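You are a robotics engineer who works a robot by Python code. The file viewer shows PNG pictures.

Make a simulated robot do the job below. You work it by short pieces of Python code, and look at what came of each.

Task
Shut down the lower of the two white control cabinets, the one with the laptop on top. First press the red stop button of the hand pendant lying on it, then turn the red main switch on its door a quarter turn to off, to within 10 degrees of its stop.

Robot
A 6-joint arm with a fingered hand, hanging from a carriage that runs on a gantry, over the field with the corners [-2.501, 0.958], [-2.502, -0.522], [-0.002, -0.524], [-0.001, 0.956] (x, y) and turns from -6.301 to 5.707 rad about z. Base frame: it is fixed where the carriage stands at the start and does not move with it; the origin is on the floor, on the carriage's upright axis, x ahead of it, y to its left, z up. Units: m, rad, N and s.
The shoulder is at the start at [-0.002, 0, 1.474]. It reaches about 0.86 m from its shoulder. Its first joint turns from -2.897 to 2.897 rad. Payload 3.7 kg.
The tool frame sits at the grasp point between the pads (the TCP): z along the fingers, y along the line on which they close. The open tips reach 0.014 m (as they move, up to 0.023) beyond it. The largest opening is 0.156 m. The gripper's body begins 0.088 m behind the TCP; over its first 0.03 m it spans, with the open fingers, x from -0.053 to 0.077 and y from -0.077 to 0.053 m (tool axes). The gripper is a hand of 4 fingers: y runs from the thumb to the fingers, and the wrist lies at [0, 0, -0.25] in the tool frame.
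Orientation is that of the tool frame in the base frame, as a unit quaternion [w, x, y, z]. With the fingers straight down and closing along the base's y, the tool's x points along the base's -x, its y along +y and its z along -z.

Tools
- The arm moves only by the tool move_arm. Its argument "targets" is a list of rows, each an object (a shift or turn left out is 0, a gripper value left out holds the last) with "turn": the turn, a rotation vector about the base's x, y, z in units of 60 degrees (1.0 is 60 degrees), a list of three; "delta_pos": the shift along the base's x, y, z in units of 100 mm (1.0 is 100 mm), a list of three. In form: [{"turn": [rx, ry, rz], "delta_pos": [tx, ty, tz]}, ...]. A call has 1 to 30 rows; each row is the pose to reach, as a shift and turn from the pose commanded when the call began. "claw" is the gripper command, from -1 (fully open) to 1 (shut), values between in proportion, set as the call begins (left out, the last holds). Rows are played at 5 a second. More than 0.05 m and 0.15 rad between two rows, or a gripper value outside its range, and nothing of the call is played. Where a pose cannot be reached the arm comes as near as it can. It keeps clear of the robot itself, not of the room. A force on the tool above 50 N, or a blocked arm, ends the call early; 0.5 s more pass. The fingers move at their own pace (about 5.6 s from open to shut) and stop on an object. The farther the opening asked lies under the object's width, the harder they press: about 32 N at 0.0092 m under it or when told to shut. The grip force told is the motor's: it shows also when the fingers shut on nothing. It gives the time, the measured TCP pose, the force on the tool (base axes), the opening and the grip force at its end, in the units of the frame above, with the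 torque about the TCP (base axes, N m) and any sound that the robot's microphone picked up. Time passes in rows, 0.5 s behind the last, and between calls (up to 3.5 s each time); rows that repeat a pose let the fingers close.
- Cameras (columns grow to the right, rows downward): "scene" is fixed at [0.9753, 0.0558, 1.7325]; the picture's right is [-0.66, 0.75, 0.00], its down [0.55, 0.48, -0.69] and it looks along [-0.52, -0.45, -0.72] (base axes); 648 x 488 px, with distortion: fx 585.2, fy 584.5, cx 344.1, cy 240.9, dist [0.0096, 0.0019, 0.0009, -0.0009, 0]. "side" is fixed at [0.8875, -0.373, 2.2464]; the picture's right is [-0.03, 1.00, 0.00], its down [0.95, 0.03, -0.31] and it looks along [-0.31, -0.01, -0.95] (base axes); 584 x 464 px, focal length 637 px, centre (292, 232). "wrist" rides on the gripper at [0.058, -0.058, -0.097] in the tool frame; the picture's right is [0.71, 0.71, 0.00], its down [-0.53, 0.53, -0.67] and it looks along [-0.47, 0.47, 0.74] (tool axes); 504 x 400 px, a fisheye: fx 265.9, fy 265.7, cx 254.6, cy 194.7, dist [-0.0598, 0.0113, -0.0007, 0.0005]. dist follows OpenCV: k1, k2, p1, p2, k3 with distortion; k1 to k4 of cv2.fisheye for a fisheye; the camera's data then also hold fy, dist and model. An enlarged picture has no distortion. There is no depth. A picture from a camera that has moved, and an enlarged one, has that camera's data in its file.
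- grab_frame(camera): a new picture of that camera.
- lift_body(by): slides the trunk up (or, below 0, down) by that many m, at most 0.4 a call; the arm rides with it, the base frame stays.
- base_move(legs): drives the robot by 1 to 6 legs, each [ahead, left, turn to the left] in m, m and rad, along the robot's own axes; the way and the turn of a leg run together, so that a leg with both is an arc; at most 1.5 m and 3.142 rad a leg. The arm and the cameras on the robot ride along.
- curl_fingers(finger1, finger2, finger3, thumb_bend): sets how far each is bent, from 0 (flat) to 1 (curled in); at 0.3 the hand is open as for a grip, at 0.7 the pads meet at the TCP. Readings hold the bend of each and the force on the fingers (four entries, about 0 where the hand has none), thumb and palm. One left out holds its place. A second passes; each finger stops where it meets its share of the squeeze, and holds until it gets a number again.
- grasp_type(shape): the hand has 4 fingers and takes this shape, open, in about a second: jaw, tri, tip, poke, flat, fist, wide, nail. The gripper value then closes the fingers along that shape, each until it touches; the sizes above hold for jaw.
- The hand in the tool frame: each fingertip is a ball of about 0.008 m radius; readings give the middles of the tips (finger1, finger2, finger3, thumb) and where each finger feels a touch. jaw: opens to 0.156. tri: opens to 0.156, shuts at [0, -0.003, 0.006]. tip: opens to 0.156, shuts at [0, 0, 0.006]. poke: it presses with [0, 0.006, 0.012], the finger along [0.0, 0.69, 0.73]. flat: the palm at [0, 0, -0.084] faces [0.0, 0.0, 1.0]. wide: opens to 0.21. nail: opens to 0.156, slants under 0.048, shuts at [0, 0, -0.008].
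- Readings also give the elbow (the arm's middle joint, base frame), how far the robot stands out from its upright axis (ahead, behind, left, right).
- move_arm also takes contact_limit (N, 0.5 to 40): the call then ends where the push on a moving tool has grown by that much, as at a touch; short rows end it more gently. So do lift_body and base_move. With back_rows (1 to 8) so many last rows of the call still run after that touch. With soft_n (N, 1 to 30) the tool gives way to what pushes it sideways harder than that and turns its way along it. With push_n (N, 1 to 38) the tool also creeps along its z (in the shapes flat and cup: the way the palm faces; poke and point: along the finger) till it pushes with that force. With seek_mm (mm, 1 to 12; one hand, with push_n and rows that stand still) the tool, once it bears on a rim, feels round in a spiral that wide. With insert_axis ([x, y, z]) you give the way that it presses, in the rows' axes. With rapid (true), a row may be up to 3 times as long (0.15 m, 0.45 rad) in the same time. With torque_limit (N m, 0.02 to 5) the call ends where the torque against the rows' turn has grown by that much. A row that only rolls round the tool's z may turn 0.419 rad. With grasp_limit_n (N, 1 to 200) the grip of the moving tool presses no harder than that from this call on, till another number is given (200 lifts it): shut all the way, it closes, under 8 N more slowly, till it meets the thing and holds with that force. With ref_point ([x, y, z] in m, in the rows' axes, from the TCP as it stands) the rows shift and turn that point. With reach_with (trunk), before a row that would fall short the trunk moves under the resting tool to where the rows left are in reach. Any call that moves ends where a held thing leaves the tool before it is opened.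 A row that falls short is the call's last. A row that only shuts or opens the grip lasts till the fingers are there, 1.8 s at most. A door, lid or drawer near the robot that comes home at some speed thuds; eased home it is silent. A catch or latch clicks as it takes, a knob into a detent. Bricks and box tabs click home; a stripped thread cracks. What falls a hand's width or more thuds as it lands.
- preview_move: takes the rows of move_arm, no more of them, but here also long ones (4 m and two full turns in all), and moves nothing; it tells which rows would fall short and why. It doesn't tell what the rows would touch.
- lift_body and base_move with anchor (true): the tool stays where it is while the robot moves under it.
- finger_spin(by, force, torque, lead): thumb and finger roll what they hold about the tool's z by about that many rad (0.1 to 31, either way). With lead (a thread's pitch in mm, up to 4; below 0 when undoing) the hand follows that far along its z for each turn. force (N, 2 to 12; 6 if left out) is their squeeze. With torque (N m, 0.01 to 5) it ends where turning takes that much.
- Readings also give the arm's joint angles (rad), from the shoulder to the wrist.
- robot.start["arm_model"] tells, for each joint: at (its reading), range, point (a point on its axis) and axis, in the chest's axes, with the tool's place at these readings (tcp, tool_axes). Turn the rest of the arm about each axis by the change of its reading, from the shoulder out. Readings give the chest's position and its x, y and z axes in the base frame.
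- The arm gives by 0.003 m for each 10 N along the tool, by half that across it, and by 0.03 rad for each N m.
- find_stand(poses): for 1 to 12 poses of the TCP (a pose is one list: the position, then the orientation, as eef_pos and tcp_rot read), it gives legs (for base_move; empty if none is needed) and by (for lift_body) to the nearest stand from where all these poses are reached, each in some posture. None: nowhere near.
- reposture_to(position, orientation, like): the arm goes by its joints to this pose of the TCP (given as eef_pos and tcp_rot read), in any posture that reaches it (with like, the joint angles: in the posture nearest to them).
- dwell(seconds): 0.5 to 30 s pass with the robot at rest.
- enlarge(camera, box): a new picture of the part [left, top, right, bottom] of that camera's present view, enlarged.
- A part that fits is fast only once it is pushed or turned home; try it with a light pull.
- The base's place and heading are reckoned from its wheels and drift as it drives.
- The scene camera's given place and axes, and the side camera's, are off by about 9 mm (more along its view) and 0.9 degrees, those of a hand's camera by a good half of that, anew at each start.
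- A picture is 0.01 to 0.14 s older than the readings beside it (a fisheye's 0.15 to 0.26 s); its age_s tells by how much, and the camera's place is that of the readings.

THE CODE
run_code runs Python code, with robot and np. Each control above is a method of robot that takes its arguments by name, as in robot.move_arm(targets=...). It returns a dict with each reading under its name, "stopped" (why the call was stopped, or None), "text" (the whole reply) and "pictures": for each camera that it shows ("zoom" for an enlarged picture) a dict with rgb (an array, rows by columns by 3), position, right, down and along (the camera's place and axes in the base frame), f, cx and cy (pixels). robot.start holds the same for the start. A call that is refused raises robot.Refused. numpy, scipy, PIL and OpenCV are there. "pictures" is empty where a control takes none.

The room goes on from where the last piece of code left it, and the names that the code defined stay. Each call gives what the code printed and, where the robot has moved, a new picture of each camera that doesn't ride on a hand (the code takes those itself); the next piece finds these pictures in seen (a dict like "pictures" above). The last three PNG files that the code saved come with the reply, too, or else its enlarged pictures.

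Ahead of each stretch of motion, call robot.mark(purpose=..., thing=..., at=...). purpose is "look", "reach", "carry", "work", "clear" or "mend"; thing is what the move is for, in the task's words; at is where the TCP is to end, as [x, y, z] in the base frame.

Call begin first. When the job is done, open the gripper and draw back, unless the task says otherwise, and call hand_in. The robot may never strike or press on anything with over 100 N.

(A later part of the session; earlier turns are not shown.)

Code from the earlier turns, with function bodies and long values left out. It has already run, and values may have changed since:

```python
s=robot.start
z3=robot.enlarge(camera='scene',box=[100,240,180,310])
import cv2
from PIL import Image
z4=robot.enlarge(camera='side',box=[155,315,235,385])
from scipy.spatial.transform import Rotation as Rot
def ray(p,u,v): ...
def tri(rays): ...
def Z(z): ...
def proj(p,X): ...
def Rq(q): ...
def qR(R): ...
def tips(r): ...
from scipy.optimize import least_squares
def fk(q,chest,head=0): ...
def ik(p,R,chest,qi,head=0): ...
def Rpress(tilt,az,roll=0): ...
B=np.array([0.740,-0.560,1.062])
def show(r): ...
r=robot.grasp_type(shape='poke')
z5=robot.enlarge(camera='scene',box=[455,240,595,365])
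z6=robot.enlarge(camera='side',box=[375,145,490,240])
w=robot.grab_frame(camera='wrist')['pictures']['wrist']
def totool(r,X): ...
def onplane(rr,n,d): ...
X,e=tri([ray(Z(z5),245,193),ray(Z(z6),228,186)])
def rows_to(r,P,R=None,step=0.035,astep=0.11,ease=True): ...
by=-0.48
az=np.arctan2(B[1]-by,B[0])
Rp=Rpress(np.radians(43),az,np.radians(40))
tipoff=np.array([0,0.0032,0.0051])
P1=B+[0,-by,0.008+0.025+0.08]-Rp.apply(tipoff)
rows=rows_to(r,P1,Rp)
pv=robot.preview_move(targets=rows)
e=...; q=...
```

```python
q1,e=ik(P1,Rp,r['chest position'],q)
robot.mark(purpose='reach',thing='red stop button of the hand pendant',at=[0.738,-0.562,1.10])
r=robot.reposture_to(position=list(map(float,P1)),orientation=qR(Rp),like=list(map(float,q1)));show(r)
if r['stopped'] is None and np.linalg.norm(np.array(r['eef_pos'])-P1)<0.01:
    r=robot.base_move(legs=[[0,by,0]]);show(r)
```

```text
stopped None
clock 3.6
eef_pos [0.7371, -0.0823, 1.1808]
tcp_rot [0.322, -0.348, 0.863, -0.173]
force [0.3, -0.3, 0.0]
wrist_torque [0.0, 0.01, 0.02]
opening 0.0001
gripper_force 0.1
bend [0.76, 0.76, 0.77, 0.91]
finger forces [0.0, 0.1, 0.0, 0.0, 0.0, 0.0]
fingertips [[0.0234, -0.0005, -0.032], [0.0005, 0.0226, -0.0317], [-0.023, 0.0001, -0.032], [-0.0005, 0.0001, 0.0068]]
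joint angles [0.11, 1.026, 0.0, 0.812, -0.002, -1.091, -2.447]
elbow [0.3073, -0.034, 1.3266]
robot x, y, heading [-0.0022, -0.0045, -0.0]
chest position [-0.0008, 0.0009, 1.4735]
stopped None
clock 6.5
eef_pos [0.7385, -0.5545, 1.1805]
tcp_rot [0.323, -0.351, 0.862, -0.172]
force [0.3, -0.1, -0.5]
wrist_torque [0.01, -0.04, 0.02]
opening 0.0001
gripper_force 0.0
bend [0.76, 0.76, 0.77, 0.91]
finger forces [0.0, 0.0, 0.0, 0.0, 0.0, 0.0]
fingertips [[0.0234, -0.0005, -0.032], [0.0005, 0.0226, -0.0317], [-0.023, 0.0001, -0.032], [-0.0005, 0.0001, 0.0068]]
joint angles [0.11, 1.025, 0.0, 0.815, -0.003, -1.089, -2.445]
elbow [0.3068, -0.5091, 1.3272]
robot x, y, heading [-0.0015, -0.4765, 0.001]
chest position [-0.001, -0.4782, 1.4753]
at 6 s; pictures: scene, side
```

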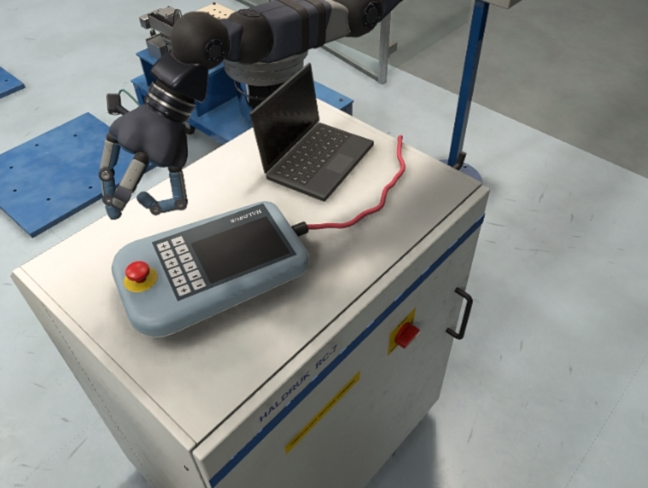

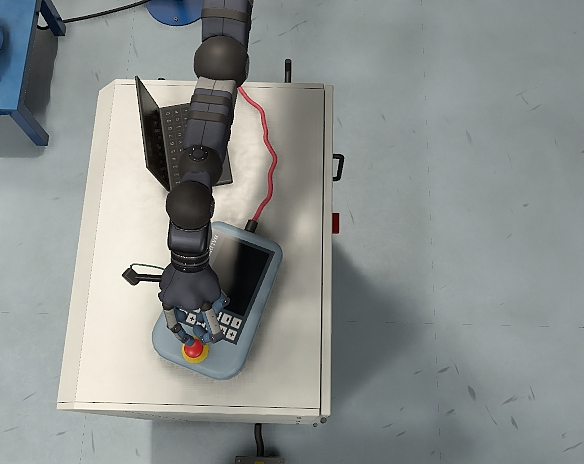

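```python
w1=robot.grab_frame(camera='wrist')['pictures']['wrist']
r=robot.lift_body(by=-0.08);show(r);print(tips(r))
za=robot.enlarge(camera='scene',box=[85,215,205,305])
zb=robot.enlarge(camera='side',box=[150,300,240,375])
w2=robot.grab_frame(camera='wrist')['pictures']['wrist']
def over(p,T,n,sc_=1):
    im=cv2.resize(p['rgb'],None,fx=sc_,fy=sc_,interpolation=cv2.INTER_CUBIC);uv=proj(p,T);print(n,uv)
    for X,(u,v) in zip(np.atleast_2d(T),uv):
        rr=p['f']*0.008/np.linalg.norm(X-p['position'])
        cv2.circle(im,(int(u*sc_),int(v*sc_)),int(rr*sc_),(0,255,0),1)
    Image.fromarray(im).save(n+'.png')
T=np.vstack([tips(r)[3],B])
over(Z(za),T,'a');over(Z(zb),T,'b');over(w2,T,'w',2)
```

```text
stopped None
clock 8.0
eef_pos [0.7366, -0.5536, 1.1025]
tcp_rot [0.323, -0.351, 0.862, -0.173]
force [0.2, 1.0, -0.4]
wrist_torque [0.01, -0.02, 0.03]
opening 0.0001
gripper_force 0.0
bend [0.76, 0.76, 0.77, 0.91]
finger forces [0.0, 0.0, 0.0, 0.0, 0.0, 0.1]
fingertips [[0.0234, -0.0005, -0.032], [0.0005, 0.0226, -0.0317], [-0.023, 0.0001, -0.032], [-0.0005, 0.0001, 0.0068]]
joint angles [0.11, 1.023, 0.0, 0.817, -0.002, -1.089, -2.447]
elbow [0.3027, -0.5093, 1.2482]
robot x, y, heading [-0.0015, -0.4768, 0.001]
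chest position [-0.0019, -0.4775, 1.3943]
[[ 0.7024 -0.5684  1.116 ]
 [ 0.7037 -0.536   1.1136]
 [ 0.7274 -0.5348  1.1359]
 [ 0.7414 -0.5537  1.0977]]
a [[269.9784 219.0732]
 [293.7504 290.978 ]]
b [[282.3588 296.7987]
 [279.1138 307.2271]]
w [[251.603  184.9547]
 [296.6904 150.6146]]
at 8 s; pictures: scene, side, a.png, b.png, w.png
```

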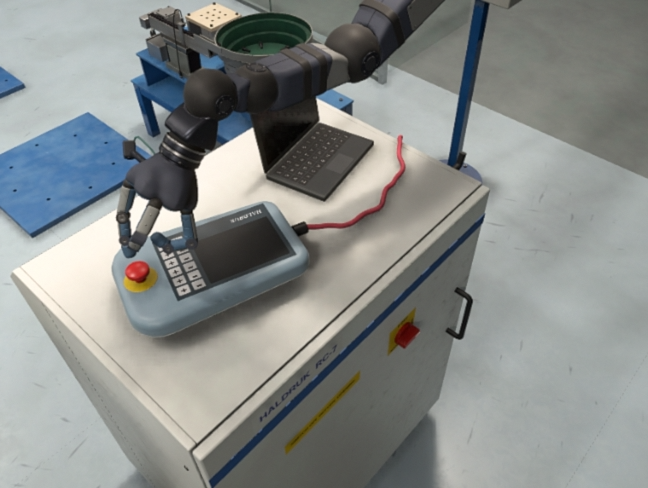

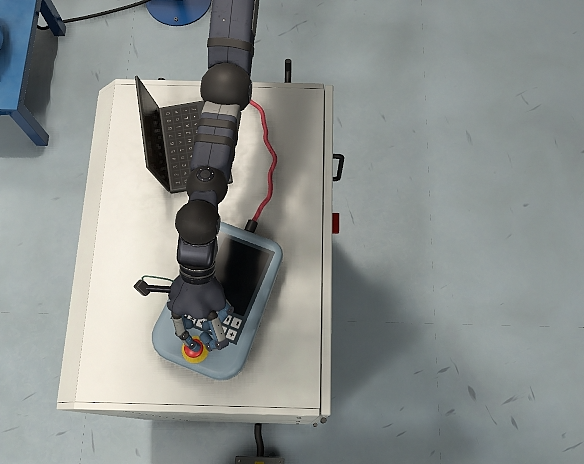

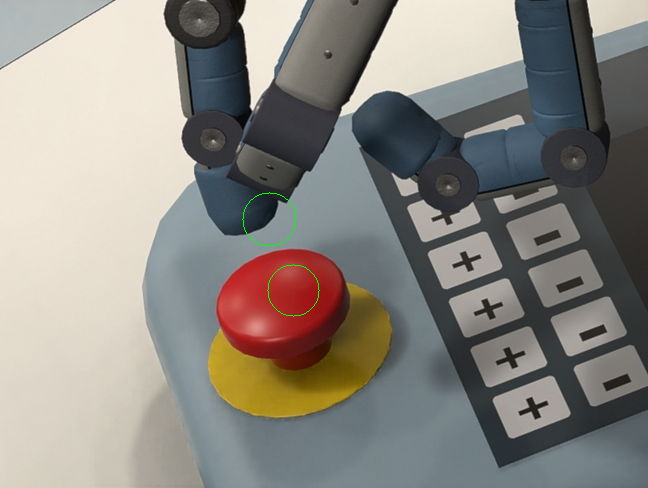

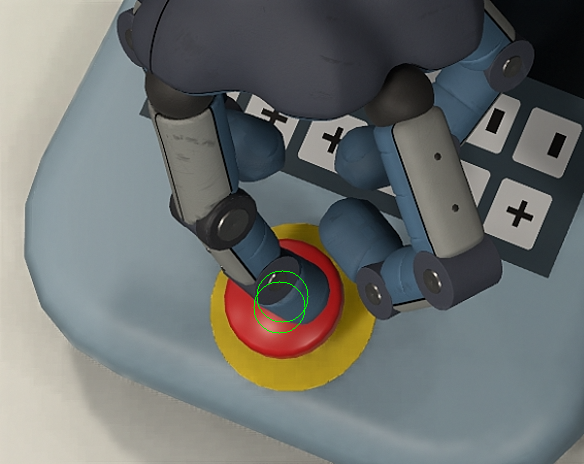

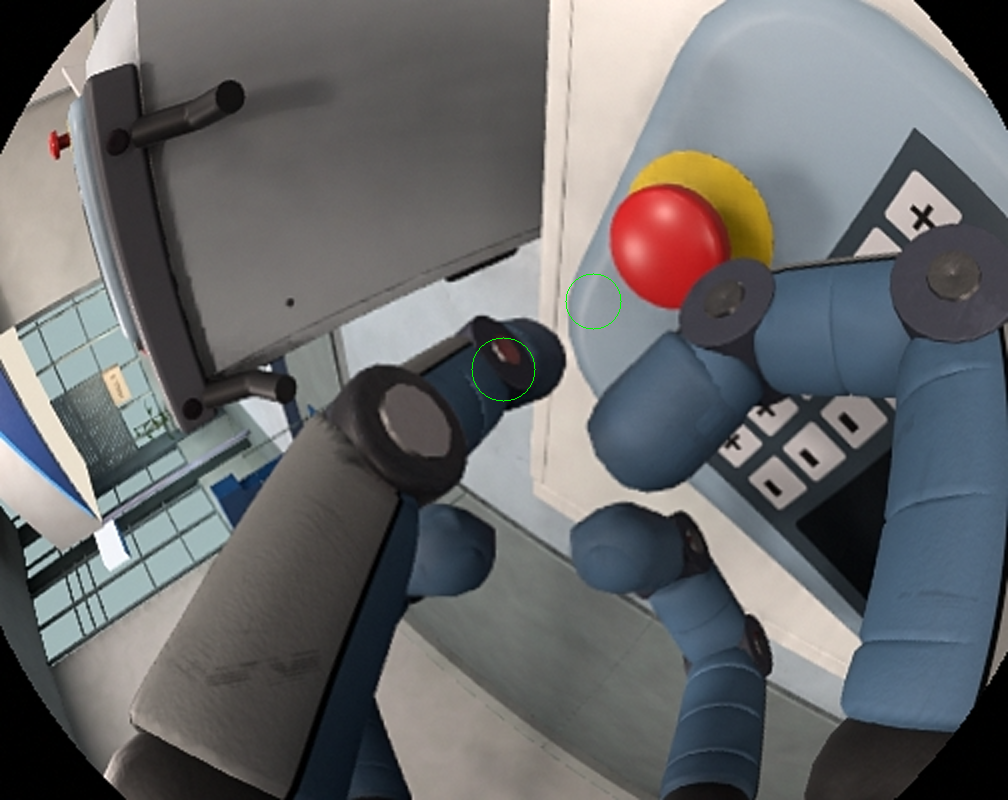

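```python
tp,e=tri([ray(Z(za),245,204),ray(Z(zb),299,293)]);print('tip',tp,e,tips(r)[3])
bt,e=tri([ray(Z(z3),305,200),ray(Z(z4),282,219)]);print('btn',bt,e,bt-tp)
k,e=tri([ray(Z(za),574,158),ray(Z(zb),512,66)]);print('knuckle2',k,e, np.array(r['eef_pos'])+Rq(r['tcp_rot']).apply([-0.009,0.0677,-0.0476]))
print(w2['age_s'],w1['age_s'],Z(za)['age_s'])
Image.fromarray(w1['rgb']).resize((1008,800),Image.LANCZOS).save('w1.png')
o,d=ray(w2,667/2,246/2);print(o,d)
for zz in (1.04,1.045,1.05,1.055,1.06): print(onplane((o,d),[0,0,1],zz))
```

```text
tip [ 0.7453 -0.5474  1.1135] [0.003104659852397456, 0.0031046598523973806] [ 0.7414 -0.5537  1.0977]
btn [ 0.7402 -0.5596  1.0646] [0.002842046579501426, 0.00284204657950114] [-0.0051 -0.0122 -0.0489]
knuckle2 [ 0.6794 -0.4903  1.1186] [0.003426907505977526, 0.003426907505977469] [ 0.6759 -0.4968  1.1057]
0.19 0.172 0.095
[ 0.6687 -0.6308  1.1758] [ 0.3851  0.352  -0.8531]
[ 0.73   -0.5748  1.04  ]
[ 0.7277 -0.5768  1.045 ]
[ 0.7255 -0.5789  1.05  ]
[ 0.7232 -0.581   1.055 ]
[ 0.721 -0.583  1.06 ]
at 8 s; pictures: w1.png
```

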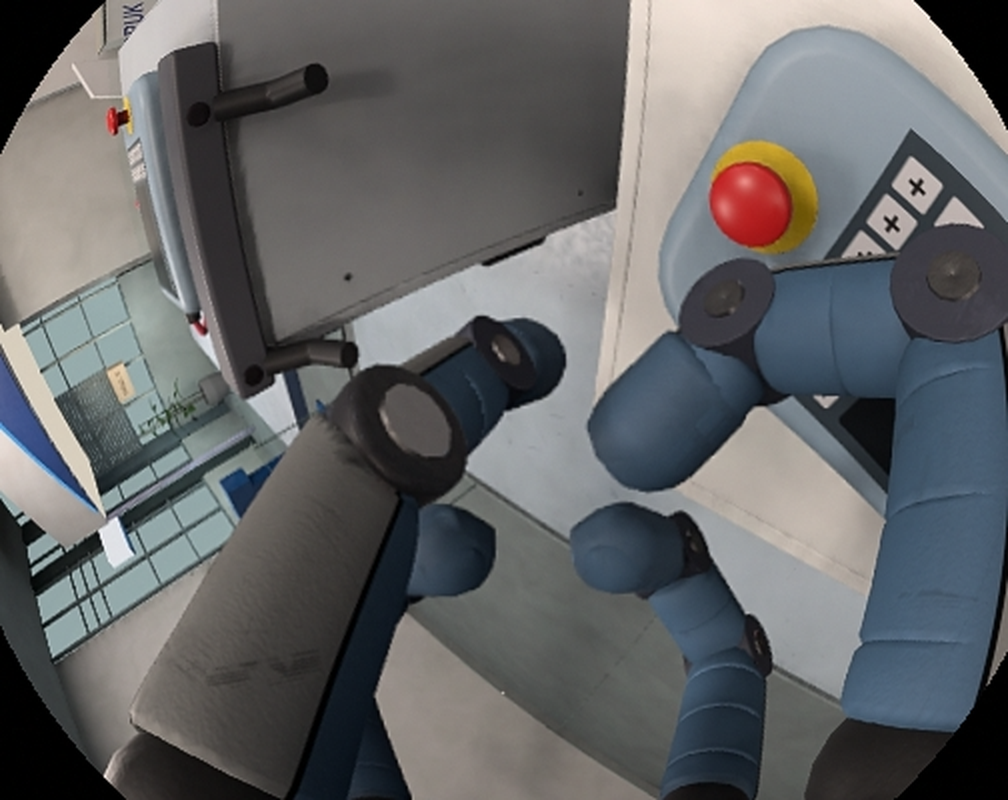

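```python
P=np.array(r['eef_pos'])+[-0.005,-0.012,-0.031]
robot.mark(purpose='reach',thing='red stop button of the hand pendant',at=list(map(float,P)))
r=robot.move_arm(targets=rows_to(r,P,None,step=0.012),contact_limit=8);show(r);print(tips(r))
za=robot.enlarge(camera='scene',box=[85,215,205,305])
zb=robot.enlarge(camera='side',box=[150,300,240,375])
w3=robot.grab_frame(camera='wrist')['pictures']['wrist']
T=np.vstack([tips(r)[3]+tp-np.array([0.7414,-0.5537,1.0977]),bt])
over(Z(za),T,'a');over(Z(zb),T,'b');over(w3,tips(r)[3],'w',2)
print(robot.preview_move(targets=[{'delta_pos':[0,0,-0.15]},{'delta_pos':[0,0,-0.3]},{'delta_pos':[0,0,-0.4]}])['text'])
```

```text
stopped None
clock 9.7
eef_pos [0.7336, -0.5667, 1.0698]
tcp_rot [0.322, -0.351, 0.862, -0.172]
force [0.0, 1.0, 0.2]
wrist_torque [0.01, -0.01, 0.0]
opening 0.0001
gripper_force 0.0
bend [0.76, 0.76, 0.77, 0.91]
finger forces [0.0, 0.1, 0.0, 0.1, 0.1, 0.0]
fingertips [[0.0234, -0.0005, -0.032], [0.0005, 0.0226, -0.0317], [-0.023, 0.0001, -0.032], [-0.0005, 0.0001, 0.0068]]
joint angles [0.136, 0.99, 0.0, 0.768, -0.035, -1.011, -2.436]
elbow [0.2971, -0.5143, 1.239]
robot x, y, heading [-0.0016, -0.4768, 0.001]
chest position [-0.0019, -0.4775, 1.3943]
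* joints allow a turn about the tool's z of [5.411, -0.524]
[[ 0.6994 -0.5816  1.0834]
 [ 0.7007 -0.5491  1.081 ]
 [ 0.7245 -0.5479  1.1032]
 [ 0.7384 -0.5668  1.065 ]]
a [[268.5168 250.2266]
 [291.7972 285.9914]]
b [[267.5841 306.842 ]
 [279.2466 306.7306]]
w [[251.9137 182.0214]]
every row is in reach
fingertips at the last pose, as now bent (base frame): [[0.699, -0.58, 1.043], [0.7, -0.548, 1.041], [0.724, -0.547, 1.063], [0.737, -0.566, 1.025]]
at 10 s; pictures: scene, side, a.png, b.png, w.png
```

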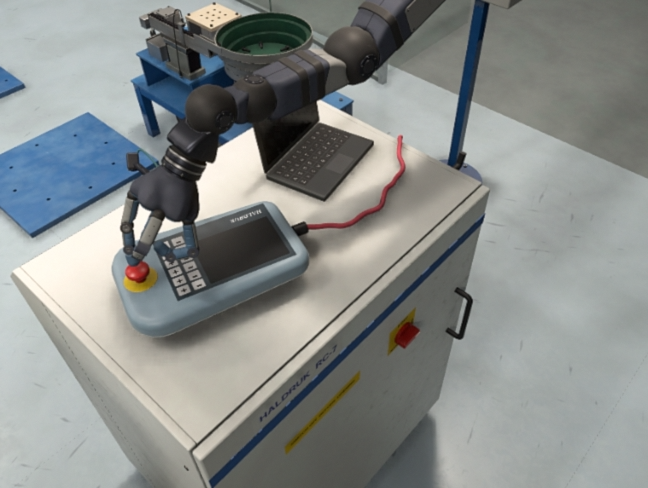

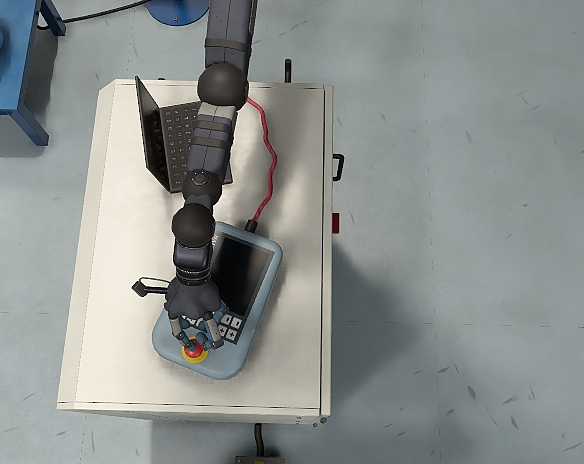

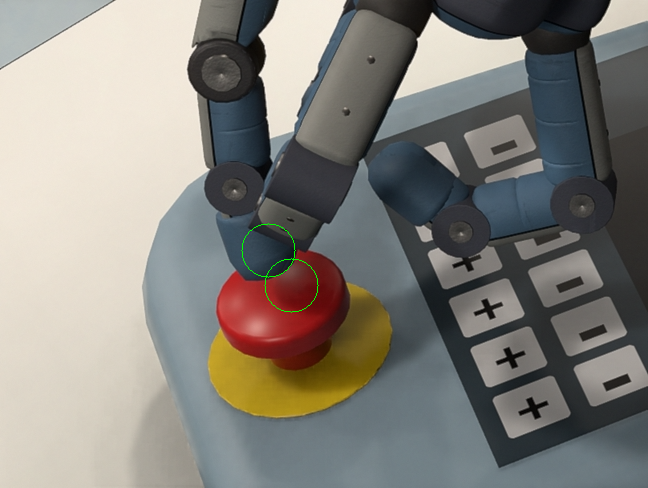

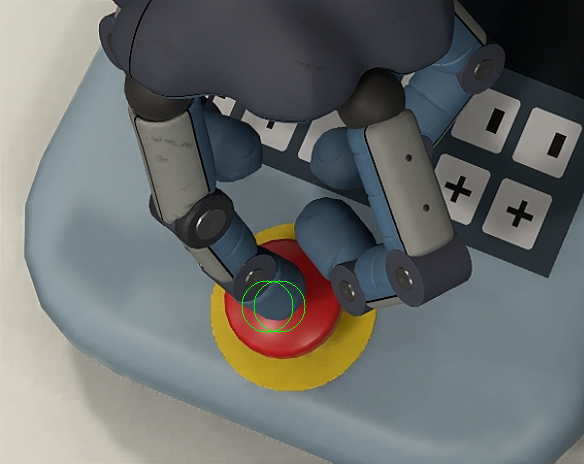

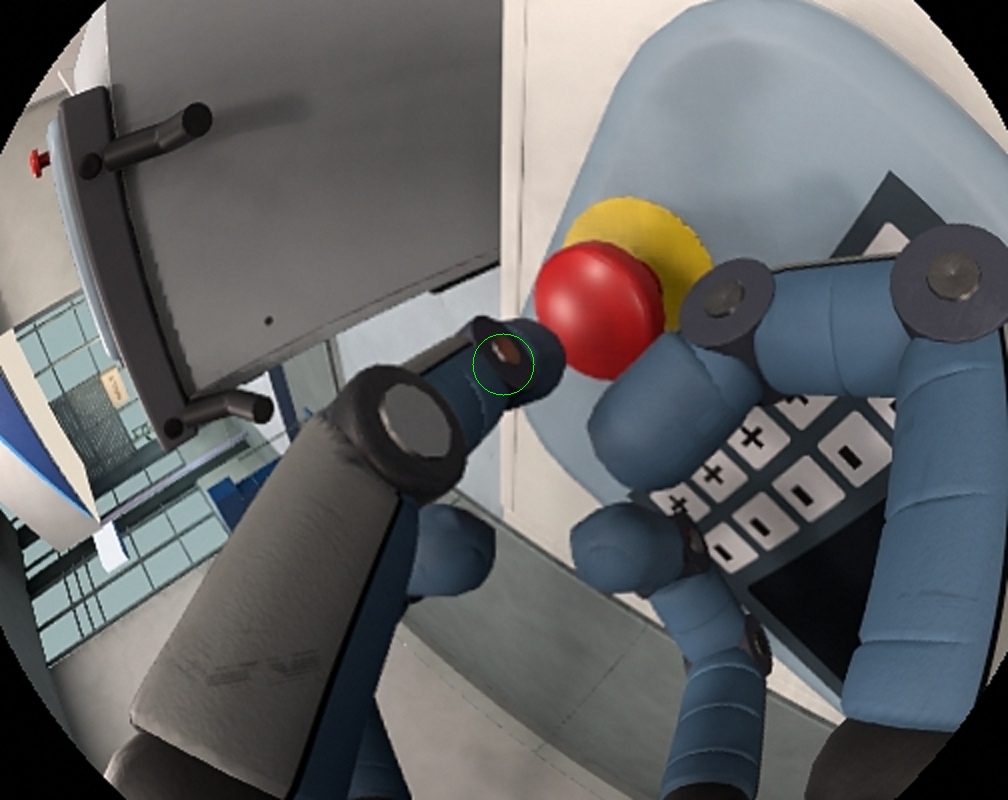

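```python
Pup=np.array(r['eef_pos'])
robot.mark(purpose='work',thing='red stop button of the hand pendant',at=list(map(float,Pup+[-0.001,0.001,-0.024])))
rows=[{'delta_pos':[-0.01,0.01,-d*10]} for d in (0.004,0.007,0.010,0.012,0.014,0.016,0.018,0.020,0.022,0.024,0.026)]
r=robot.move_arm(targets=rows,contact_limit=30);print(r['text']);print(tips(r))
za=robot.enlarge(camera='scene',box=[85,215,205,305])
w3=robot.grab_frame(camera='wrist')['pictures']['wrist']
Image.fromarray(Z(za)['rgb']).save('a.png');over(w3,tips(r)[3],'w',2)
```

```text
clock: 12.4
eef_pos: [0.7355, -0.5651, 1.0551]
tcp_rot: [0.33, -0.349, 0.859, -0.176]
force: [-5.1, 1.3, 19.5]
wrist_torque: [-0.07, -0.06, -0.04]
opening: 0.0001
gripper_force: 0.0
shape: poke
bend: [0.76, 0.76, 0.77, 0.91]
finger forces: [0.0, 0.1, 0.1, 0.1, 19.0, 0.0]
fingertips: [[0.0234, -0.0005, -0.032], [0.0005, 0.0226, -0.0317], [-0.023, 0.0001, -0.032], [-0.0001, 0.0009, 0.0053]]
touch: [-, -, -, [0.0047, 0.0022, 0.0153]]
joint angles: [0.133, 0.974, 0.0, 0.737, -0.026, -0.946, -2.443]
elbow: [0.2975, -0.5145, 1.2331]
joints allow a turn about the tool's z of: [5.411, -0.524]
trunk travel left (down, up): [-0.461, 0.218]
robot x, y, heading: [-0.0016, -0.4768, 0.001]
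stands out: [0.757, 0.094, 0.094, 0.197]
chest position: [-0.0015, -0.4781, 1.3948]
chest axes: [[1.0, 0.007, 0.0009], [-0.007, 1.0, -0.0001], [-0.0009, 0.0001, 1.0]]
heard: click
[[ 0.7011 -0.5799  1.068 ]
 [ 0.7024 -0.5475  1.0657]
 [ 0.7258 -0.5463  1.0883]
 [ 0.7388 -0.5648  1.0508]]
w [[257.1353 187.3093]]
at 12 s; pictures: scene, side, a.png, w.png
```

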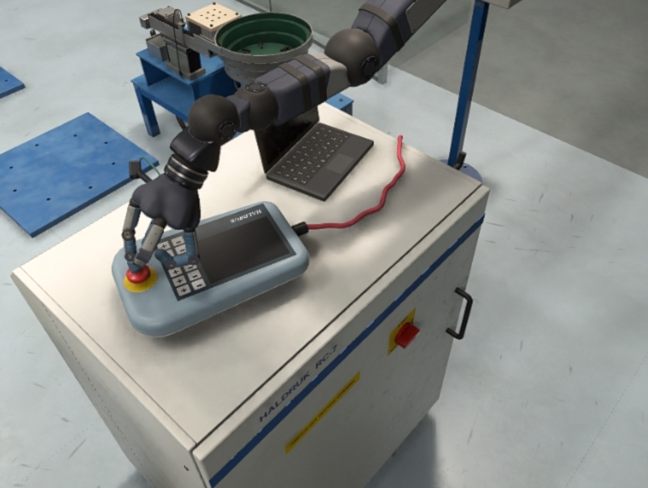

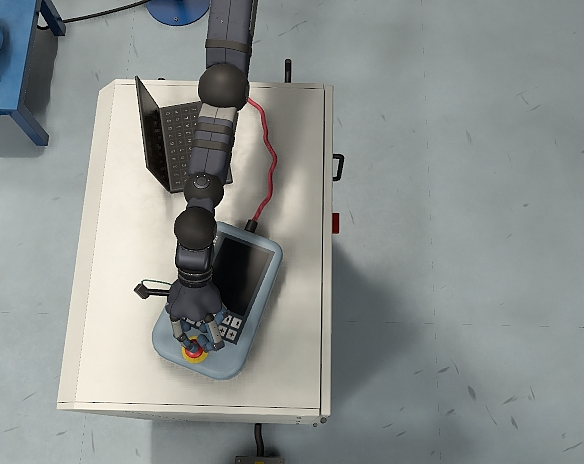

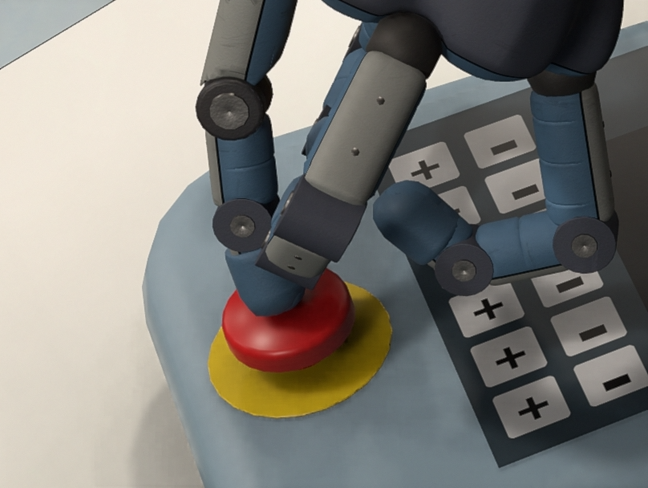

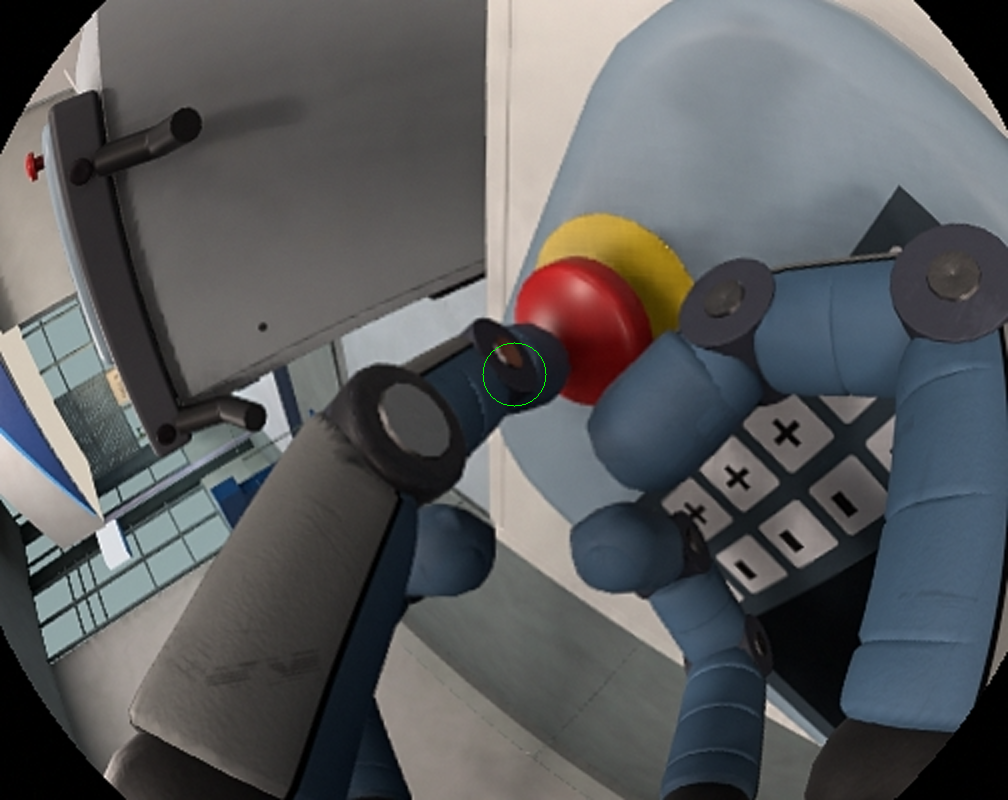

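```python
robot.mark(purpose='clear',thing='red stop button of the hand pendant',at=[0.715,-0.555,1.125])
r=robot.move_arm(targets=[{'delta_pos':[0,0,0.15]},{'delta_pos':[-0.02,0.01,0.4]},{'delta_pos':[-0.1,0.05,0.65]},{'delta_pos':[-0.18,0.1,0.8]}]);show(r)
zc=robot.enlarge(camera='scene',box=[100,240,180,310])
Image.fromarray(np.hstack([Z(z3)['rgb'],Z(zc)['rgb']])).save('a.png')
def Rsw(a):
    z=np.array([0,-1.,0]);y=np.array([0,0,-1.])
    return Rot.from_rotvec([0,a,0])*Rot.from_matrix(np.stack([np.cross(y,z),y,z],1))
S=np.array([0.387,-0.28,0.755])
for by2 in (0.12,0.18,0.24):
  for cz in (0.995,1.04):
    for a in (45,-45,-135,135):
        R=Rsw(np.radians(a))
        best=min((ik(S,R,[0,by2,cz],[0.3,0.6,0,1,1.1,0,j]) for j in(-2,0,2)),key=lambda t:t[1])
        q2,e2=ik(S+[0,0.08,0],R,[0,by2,cz],best[0])
        print(by2,cz,a,best[0].round(2),round(best[1],4),q2.round(2),round(e2,4),R.apply([.058,-.058,0]).round(2))
```

```text
stopped None
clock 13.7
eef_pos [0.7132, -0.5549, 1.1237]
tcp_rot [0.323, -0.351, 0.862, -0.172]
force [2.0, -0.1, -0.1]
wrist_torque [0.02, 0.0, 0.02]
opening 0.0001
gripper_force 0.2
bend [0.76, 0.76, 0.77, 0.9]
finger forces [0.0, 0.0, 0.0, 0.0, 0.1, 0.0]
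fingertips [[0.0234, -0.0005, -0.032], [0.0005, 0.0226, -0.0317], [-0.023, 0.0001, -0.032], [-0.0003, 0.0001, 0.0057]]
joint angles [0.119, 0.939, 0.0, 1.087, -0.024, -1.276, -2.431]
elbow [0.289, -0.5095, 1.2211]
robot x, y, heading [-0.0016, -0.4768, 0.001]
chest position [-0.0023, -0.4774, 1.3943]
* joints allow a turn about the tool's z of [5.411, -0.524]
0.12 0.995 45 [ 0.19  0.53  0.    1.37  1.39 -0.06  2.03] 0.0 [ 0.03  0.43  0.    1.54  1.47 -0.01  1.96] 0.0267 [0.   0.   0.08]
0.12 0.995 -45 [ 0.19  0.53  0.    1.37  1.39 -0.06 -2.69] 0.0 [ 0.03  0.43  0.    1.54  1.47 -0.01 -2.75] 0.0267 [-0.08  0.    0.  ]
0.12 0.995 -135 [ 0.19  0.53  0.    1.37  1.39 -0.06 -1.11] 0.0 [ 0.03  0.43  0.    1.54  1.47 -0.01 -1.18] 0.0267 [-0.   -0.   -0.08]
0.12 0.995 135 [ 0.19  0.53  0.    1.37  1.39 -0.06  0.46] 0.0 [ 0.03  0.43  0.    1.54  1.47 -0.01  0.39] 0.0267 [ 0.08 -0.    0.  ]
0.12 1.04 45 [ 0.2   0.52  0.    1.18  1.38 -0.03  2.23] 0.0 [ 0.04  0.42  0.    1.36  1.47 -0.01  2.15] 0.0262 [0.   0.   0.08]
0.12 1.04 -45 [ 0.2   0.52  0.    1.18  1.38 -0.03 -2.48] 0.0 [ 0.04  0.42  0.    1.37  1.47 -0.01 -2.57] 0.0262 [-0.08  0.    0.  ]
0.12 1.04 -135 [ 0.2   0.52  0.    1.18  1.38 -0.03 -0.91] 0.0 [ 0.04  0.42  0.    1.37  1.47 -0.01 -0.99] 0.0262 [-0.   -0.   -0.08]
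0.12 1.04 135 [ 0.2   0.52  0.    1.18  1.38 -0.03  0.66] 0.0 [ 0.04  0.42  0.    1.37  1.47 -0.01  0.58] 0.0262 [ 0.08 -0.    0.  ]
0.18 0.995 45 [ 0.34  0.59  0.    1.25  1.24 -0.09  2.1 ] 0.0 [ 0.14  0.52  0.    1.4   1.43 -0.05  2.01] 0.0 [0.   0.   0.08]
0.18 0.995 -45 [ 0.34  0.59  0.    1.25  1.24 -0.09 -2.61] 0.0 [ 0.14  0.52  0.    1.4   1.43 -0.05 -2.7 ] 0.0 [-0.08  0.    0.  ]
0.18 0.995 -135 [ 0.34  0.59  0.    1.25  1.24 -0.09 -1.04] 0.0 [ 0.14  0.52  0.    1.4   1.43 -0.05 -1.13] 0.0 [-0.   -0.   -0.08]
0.18 0.995 135 [ 0.34  0.59  0.    1.25  1.24 -0.09  0.53] 0.0 [ 0.14  0.52  0.    1.4   1.43 -0.05  0.44] 0.0 [ 0.08 -0.    0.  ]
0.18 1.04 45 [ 0.34  0.58  0.    1.05  1.23 -0.02  2.29] 0.0 [ 0.14  0.51  0.    1.21  1.43 -0.02  2.21] 0.0 [0.   0.   0.08]
0.18 1.04 -45 [ 0.34  0.58  0.    1.05  1.23 -0.02 -2.42] 0.0 [ 0.14  0.51  0.    1.21  1.43 -0.02 -2.5 ] 0.0 [-0.08  0.    0.  ]
0.18 1.04 -135 [ 0.34  0.58  0.    1.05  1.23 -0.02 -0.85] 0.0 [ 0.14  0.51  0.    1.21  1.43 -0.02 -0.93] 0.0 [-0.   -0.   -0.08]
0.18 1.04 135 [ 0.34  0.58  0.    1.05  1.23 -0.02  0.72] 0.0 [ 0.14  0.51  0.    1.21  1.43 -0.02  0.64] 0.0 [ 0.08 -0.    0.  ]
0.24 0.995 45 [ 0.47  0.67  0.    1.07  1.11 -0.08  2.21] 0.0 [ 0.29  0.57  0.    1.3   1.29 -0.08  2.08] 0.0 [0.   0.   0.08]
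0.24 0.995 -45 [ 0.47  0.67  0.    1.07  1.11 -0.08 -2.51] 0.0 [ 0.29  0.57  0.    1.3   1.29 -0.08 -2.64] 0.0 [-0.08  0.    0.  ]
0.24 0.995 -135 [ 0.47  0.67  0.    1.07  1.11 -0.08 -0.94] 0.0 [ 0.29  0.57  0.    1.3   1.29 -0.08 -1.07] 0.0 [-0.   -0.   -0.08]
0.24 0.995 135 [ 0.47  0.67  0.    1.07  1.11 -0.08  0.63] 0.0 [ 0.29  0.57  0.    1.3   1.29 -0.08  0.5 ] 0.0 [ 0.08 -0.    0.  ]
0.24 1.04 45 [0.47 0.69 0.   0.83 1.1  0.02 2.4 ] 0.0 [ 0.29  0.56  0.    1.1   1.28 -0.03  2.27] 0.0 [0.   0.   0.08]
0.24 1.04 -45 [ 0.47  0.69  0.    0.83  1.1   0.02 -2.31] 0.0 [ 0.29  0.56  0.    1.1   1.28 -0.03 -2.44] 0.0 [-0.08  0.    0.  ]
0.24 1.04 -135 [ 0.47  0.69  0.    0.83  1.1   0.02 -0.74] 0.0 [ 0.29  0.56  0.    1.1   1.28 -0.03 -0.87] 0.0 [-0.   -0.   -0.08]
0.24 1.04 135 [0.47 0.69 0.   0.83 1.1  0.02 0.83] 0.0 [ 0.29  0.56  0.    1.1   1.28 -0.03  0.7 ] 0.0 [ 0.08 -0.    0.  ]
at 14 s; pictures: scene, side, a.png
```

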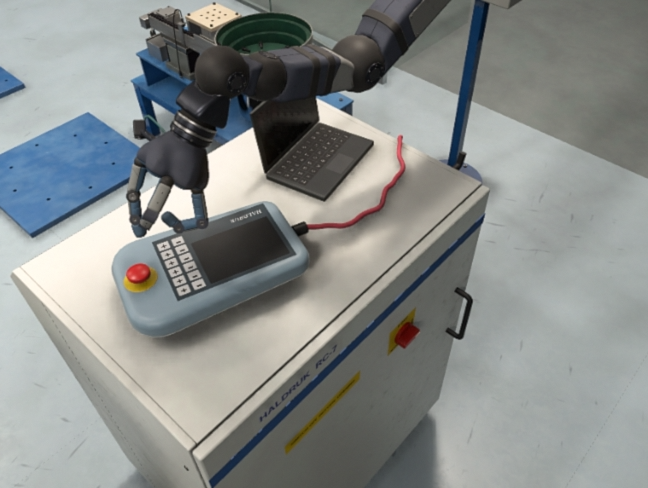

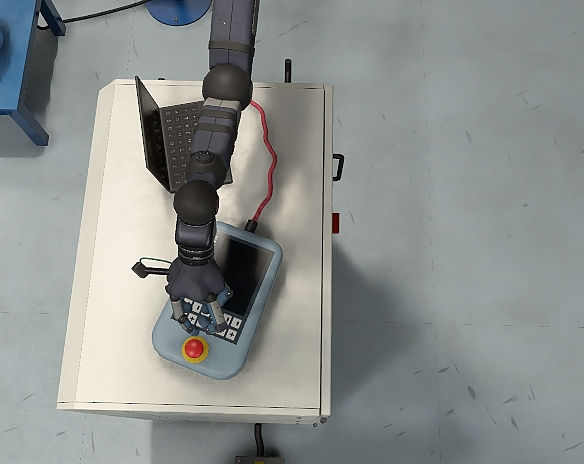

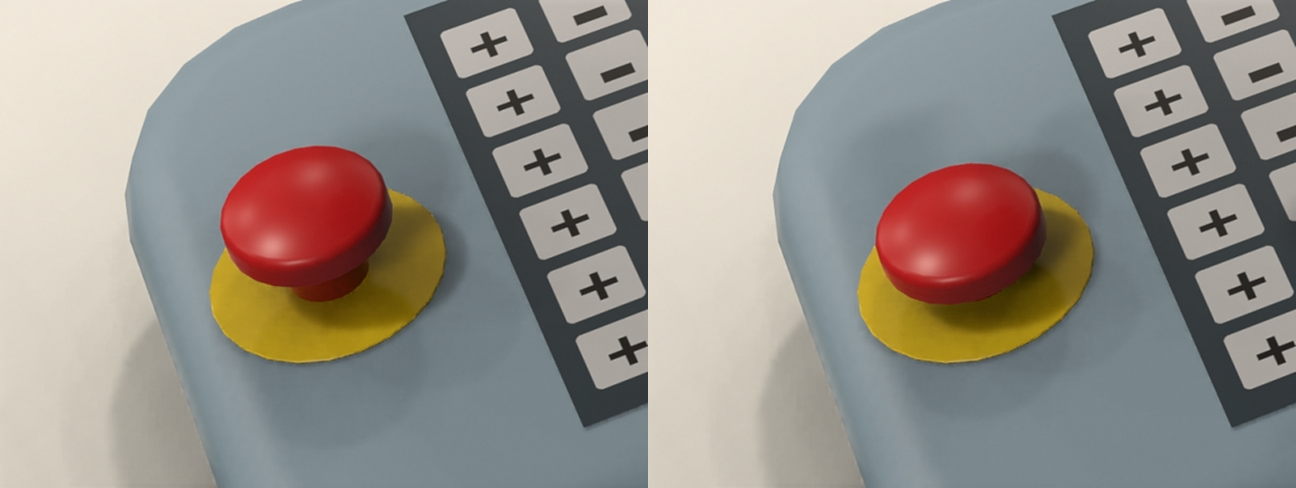

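```python
robot.mark(purpose='reach',thing='red main switch on the door',at=[0.387,-0.21,0.755])
r=robot.base_move(legs=[[0,0.71,0]]);show(r)
if r['stopped'] is None:
    r=robot.lift_body(by=-0.37);show(r)
Rg=Rsw(np.radians(-135));Ppre=np.array([0.387,-0.21,0.755])
qa=np.array(r['joint angles']);ch=r['chest position']
qb,e=ik(Ppre,Rg,ch,[0.3,0.56,0,1.1,1.28,0,-0.87]);print(qb,e)
def jrows(r,P,R,qb,n):
    qa=np.array(r['joint angles']);ch=r['chest position']
    p0=np.array(r['eef_pos']);R0=Rq(r['tcp_rot'])
    pa,Ra,_=fk(qa,ch);dp=p0-pa;dr=(R0*Ra.inv()).as_rotvec()
    ts=np.arange(1,n+1)/n;ts=ts-0.3*np.sin(2*np.pi*ts)/(2*np.pi);rows=[]
    for t in ts:
        p,RR,_=fk(qa+(qb-qa)*t,ch);p=p+dp*(1-t);RR=Rot.from_rotvec(dr*(1-t))*RR
        rows.append({'delta_pos':list((p-p0)*10),'turn':list((RR*R0.inv()).as_rotvec()/(np.pi/3))})
    return rows
rows=jrows(r,Ppre,Rg,qb,22)
D=np.array([x['delta_pos'] for x in rows])/10;TT=np.array([x['turn'] for x in rows])*np.pi/3
print(D+r['eef_pos']);print(np.linalg.norm(np.diff(D,axis=0),axis=1).max(),np.linalg.norm(np.diff(TT,axis=0),axis=1).max())
print(robot.preview_move(targets=rows)['text'])
```

```text
stopped None
clock 17.6
eef_pos [0.7113, 0.1428, 1.1227]
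tcp_rot [0.322, -0.347, 0.864, -0.174]
force [-0.3, -0.9, -0.6]
wrist_torque [0.01, 0.03, -0.01]
opening 0.0001
gripper_force 0.0
bend [0.76, 0.76, 0.77, 0.9]
finger forces [0.0, 0.0, 0.0, 0.0, 0.1, 0.1]
fingertips [[0.0234, -0.0005, -0.032], [0.0005, 0.0226, -0.0317], [-0.023, 0.0001, -0.032], [-0.0003, 0.0001, 0.0057]]
joint angles [0.119, 0.939, 0.0, 1.084, -0.023, -1.276, -2.433]
elbow [0.2891, 0.195, 1.2219]
robot x, y, heading [-0.005, 0.2319, -0.007]
chest position [-0.0026, 0.2292, 1.3935]
stopped None
clock 22.6
eef_pos [0.7107, 0.144, 0.7552]
tcp_rot [0.322, -0.346, 0.864, -0.175]
force [0.3, 0.4, -0.9]
wrist_torque [0.0, -0.01, -0.01]
opening 0.0001
gripper_force 0.1
bend [0.76, 0.76, 0.77, 0.9]
finger forces [0.0, 0.1, 0.0, 0.0, 0.0, 0.1]
fingertips [[0.0234, -0.0005, -0.032], [0.0005, 0.0226, -0.0317], [-0.023, 0.0001, -0.032], [-0.0003, 0.0001, 0.0057]]
joint angles [0.119, 0.941, 0.0, 1.087, -0.023, -1.279, -2.433]
elbow [0.2903, 0.1925, 0.8539]
robot x, y, heading [-0.005, 0.2322, -0.007]
chest position [-0.003, 0.2282, 1.0237]
[ 0.2858  0.5653  0.      1.165   1.2883 -0.0448 -0.9386] 1.6233026575907298e-10
[[ 0.7136  0.1335  0.7544]
 [ 0.7159  0.1219  0.7537]
 [ 0.7175  0.1087  0.7529]
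 [ 0.7181  0.0936  0.7521]
 [ 0.7175  0.0762  0.7513]
 [ 0.715   0.0563  0.7504]
 [ 0.71    0.0339  0.7494]
 [ 0.7021  0.0092  0.7483]
 [ 0.6907 -0.0172  0.7471]
 [ 0.6754 -0.0445  0.746 ]
 [ 0.6564 -0.0716  0.745 ]
 [ 0.6339 -0.0976  0.7441]
 [ 0.6087 -0.1215  0.7436]
 [ 0.5816 -0.1425  0.7435]
 [ 0.5538 -0.1603  0.7438]
 [ 0.5261 -0.1747  0.7446]
 [ 0.4994 -0.1861  0.7457]
 [ 0.4741 -0.1947  0.7471]
 [ 0.4505 -0.201   0.7488]
 [ 0.4283 -0.2054  0.7507]
 [ 0.4073 -0.2083  0.7527]
 [ 0.387  -0.21    0.755 ]]
0.03472661097450757 0.16481827086545978
every row is in reach
fingertips at the last pose, as now bent (base frame): [[0.404, -0.179, 0.737], [0.404, -0.179, 0.77], [0.371, -0.179, 0.77], [0.387, -0.217, 0.754]]
at 23 s; pictures: scene, side
```

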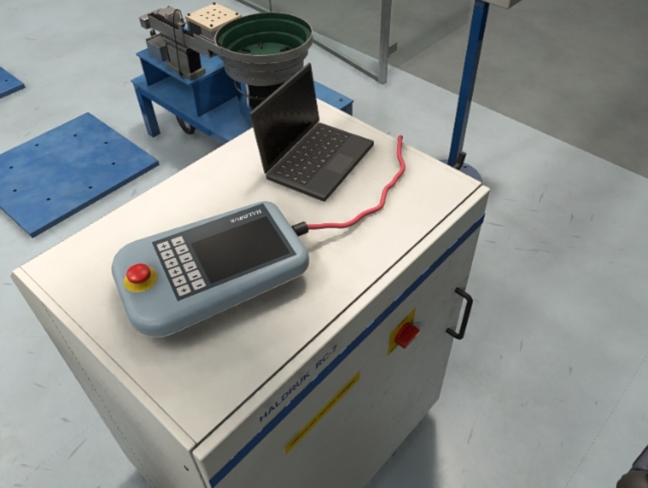

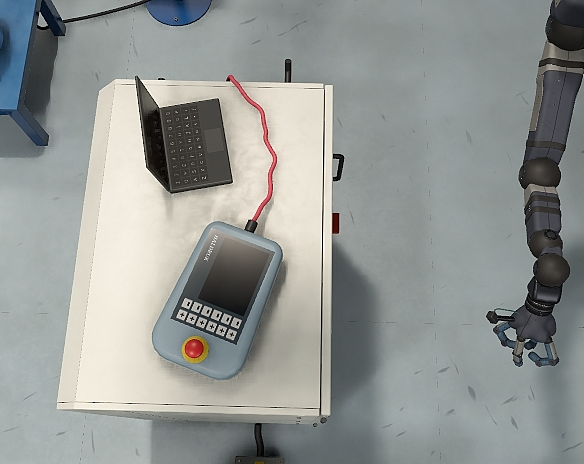

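```python
r=robot.grasp_type(shape='jaw')
rows=jrows(r,Ppre,Rg,qb,25)
r=robot.move_arm(targets=rows,claw=0.3);show(r);print(tips(r))
za=robot.enlarge(camera='scene',box=[370,285,490,375])
zb=robot.enlarge(camera='side',box=[315,180,415,260])
w4=robot.grab_frame(camera='wrist')['pictures']['wrist']
over(Z(za),tips(r),'a');over(Z(zb),tips(r),'b');over(w4,tips(r),'w',2)
```

```text
stopped None
clock 29.1
eef_pos [0.3869, -0.2101, 0.7572]
tcp_rot [0.653, 0.654, 0.272, -0.268]
force [0.2, 0.2, -0.9]
wrist_torque [0.01, 0.0, 0.0]
opening 0.0552
gripper_force 0.1
bend [0.56, 0.56, 0.56, 0.56]
finger forces [0.0, 0.0, 0.1, 0.1, 0.1, 0.0]
fingertips [[0.0348, 0.0002, 0.0058], [0.0004, 0.0356, 0.0057], [-0.0358, 0.0004, 0.006], [-0.0005, -0.0355, 0.0063]]
joint angles [0.281, 0.562, 0.0, 1.175, 1.285, -0.051, -0.942]
elbow [0.1979, 0.17, 0.758]
robot x, y, heading [-0.005, 0.2322, -0.007]
chest position [-0.0033, 0.2299, 1.0245]
* joints allow a turn about the tool's z of [3.84, -1.92]
[[ 0.4117 -0.2157  0.7328]
 [ 0.4123 -0.2158  0.7821]
 [ 0.3619 -0.2163  0.7827]
 [ 0.3615 -0.2164  0.7324]]
a [[319.8783 467.4543]
 [333.5661 393.6915]
 [414.3453 300.2273]
 [397.2597 376.9039]]
b [[268.3041 336.2901]
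 [280.3575 302.4559]
 [278.705  187.5745]
 [266.1287 225.8378]]
w [[309.1393 143.1382]
 [299.1287 218.7568]
 [210.2305 219.3184]
 [197.5357 142.2448]]
at 29 s; pictures: scene, side, a.png, b.png, w.png
```

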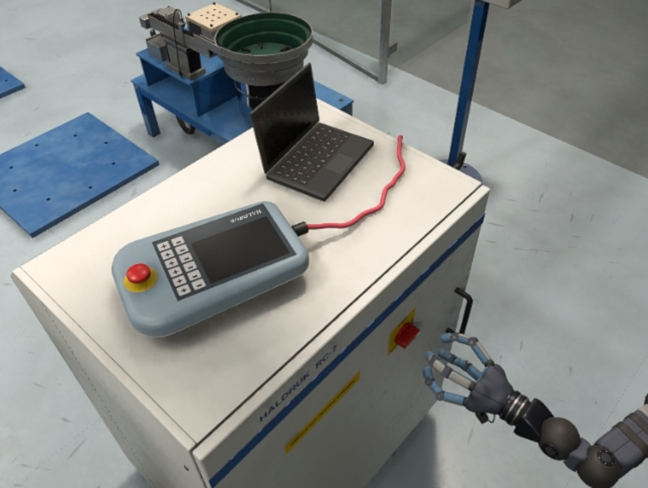

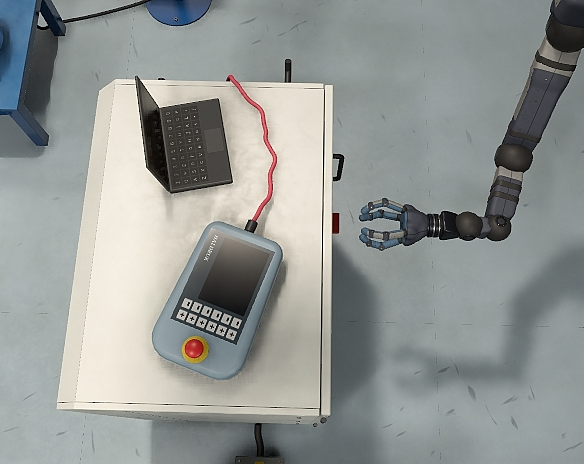

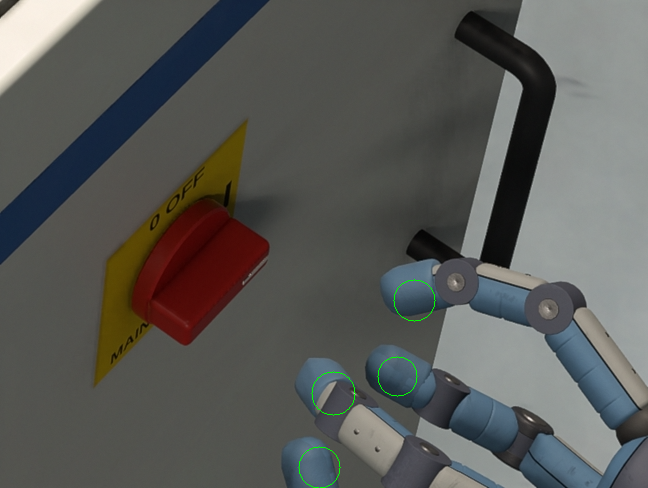

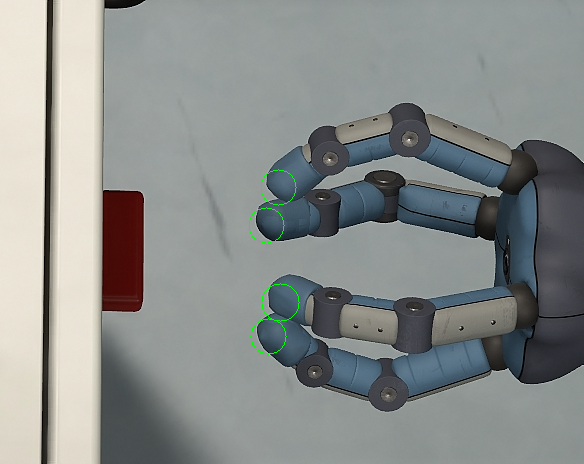

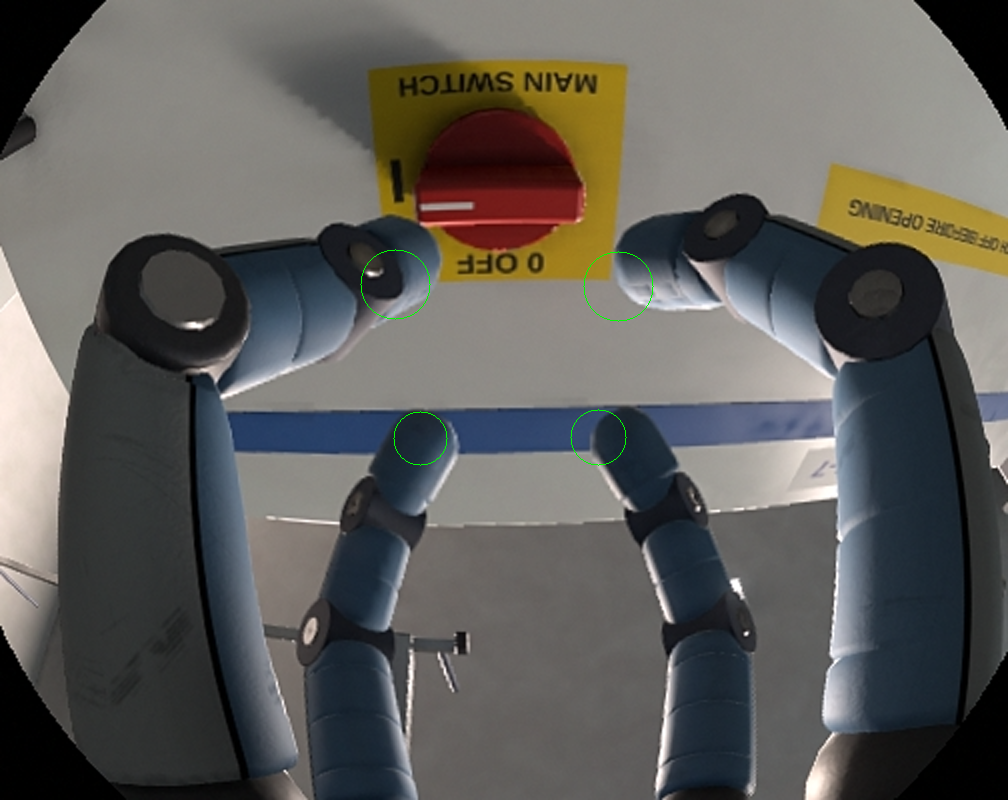

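```python
def fitcam(p,T,uv,sp=0.006,sr=0.01,spx=2.):
    def mk(x):
        q=dict(p);R=Rot.from_rotvec(x[3:]);q['position']=p['position']+x[:3]
        for k in('right','down','along'): q[k]=R.apply(np.array(p[k]))
        return q
    o=least_squares(lambda x:np.r_[(proj(mk(x),T)-uv).ravel()/spx,x[:3]/sp,x[3:]/sr],np.zeros(6),x_scale=0.01)
    print(o.x,(proj(mk(o.x),T)-uv).round(1).tolist());return mk(o.x)
T=tips(r)
ca=fitcam(Z(za),T,np.array([[304,459],[319,381],[404,290],[388,367.]]))
cb=fitcam(Z(zb),T,np.array([[275,332],[286,297],[283,181],[274,222.]]))
cw=fitcam(w4,T,np.array([[650,252],[622,433],[428,435],[405,252.]])/2)
ra,rb,rw=ray(ca,227,293),ray(cb,142,251),ray(cw,501/2,207/2)
print(tri([ra,rb]),tri([ra,rw]),tri([rb,rw]),tri([ra,rb,rw]),sep='\n')
F,_=tri([ra,rb,rw])
print('corners',[onplane(ray(ca,*uv),[0,1,0],F[1]) for uv in((186,326),(268,241),(185,345),(268,260))])
print('plate',tri([ray(ca,108,259),ray(cw,611/2,278/2)]),tri([ray(ca,94,387),ray(cw,627/2,65/2)]))
c0=onplane(ray(ca,186,326),[0,1,0],F[1])
print('bar root',onplane(ray(ca,152,299),[0,0,1],c0[2]),onplane(ray(ca,230,216),[0,0,1],c0[2]))
print('w ends',[onplane(ray(cw,u/2,v/2),[0,1,0],F[1]) for u,v in((417,207),(586,204))])
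zw=robot.enlarge(camera='wrist',box=[175,25,325,145])
```

```text
[-0.0022  0.0027 -0.0041  0.0055  0.0017  0.0061] [[2.6, -2.1], [1.7, 2.0], [-1.4, 0.1], [-2.9, 0.0]]
[ 0.001   0.001  -0.0007 -0.0028 -0.0004 -0.0014] [[-0.4, -0.7], [0.5, 0.4], [1.6, 1.5], [-1.8, -1.1]]
[-0.0042 -0.0075  0.0121  0.005  -0.0012 -0.    ] [[0.5, 2.7], [0.7, -2.1], [-0.0, -2.2], [-1.3, 1.0]]
(array([ 0.3826, -0.274 ,  0.7476]), [0.0006478828897984135, 0.0006478828897985109])
(array([ 0.3813, -0.2749,  0.7456]), [0.0006573540978512978, 0.0006573540978511873])
(array([ 0.381 , -0.2735,  0.7452]), [0.0002545882490348688, 0.00025458824903464293])
(array([ 0.3814, -0.2743,  0.7456]), [0.0009803299102607087, 0.0007200557329648202, 0.0006315123492264321])
corners [array([ 0.4092, -0.2743,  0.7552]), array([ 0.3591, -0.2743,  0.7549]), array([ 0.408 , -0.2743,  0.7414]), array([ 0.3566, -0.2743,  0.7399])]
plate (array([ 0.4232, -0.3018,  0.7862]), [6.9463108438498e-06, 6.946310843976242e-06]) (array([ 0.4227, -0.3022,  0.7011]), [1.2518763737866753e-05, 1.2518763737860112e-05])
bar root [ 0.4082 -0.2907  0.7552] [ 0.3596 -0.2915  0.7552]
w ends [array([ 0.3549, -0.2743,  0.7448]), array([ 0.4068, -0.2743,  0.7443])]
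at 29 s; pictures: 050_zoom.png
```

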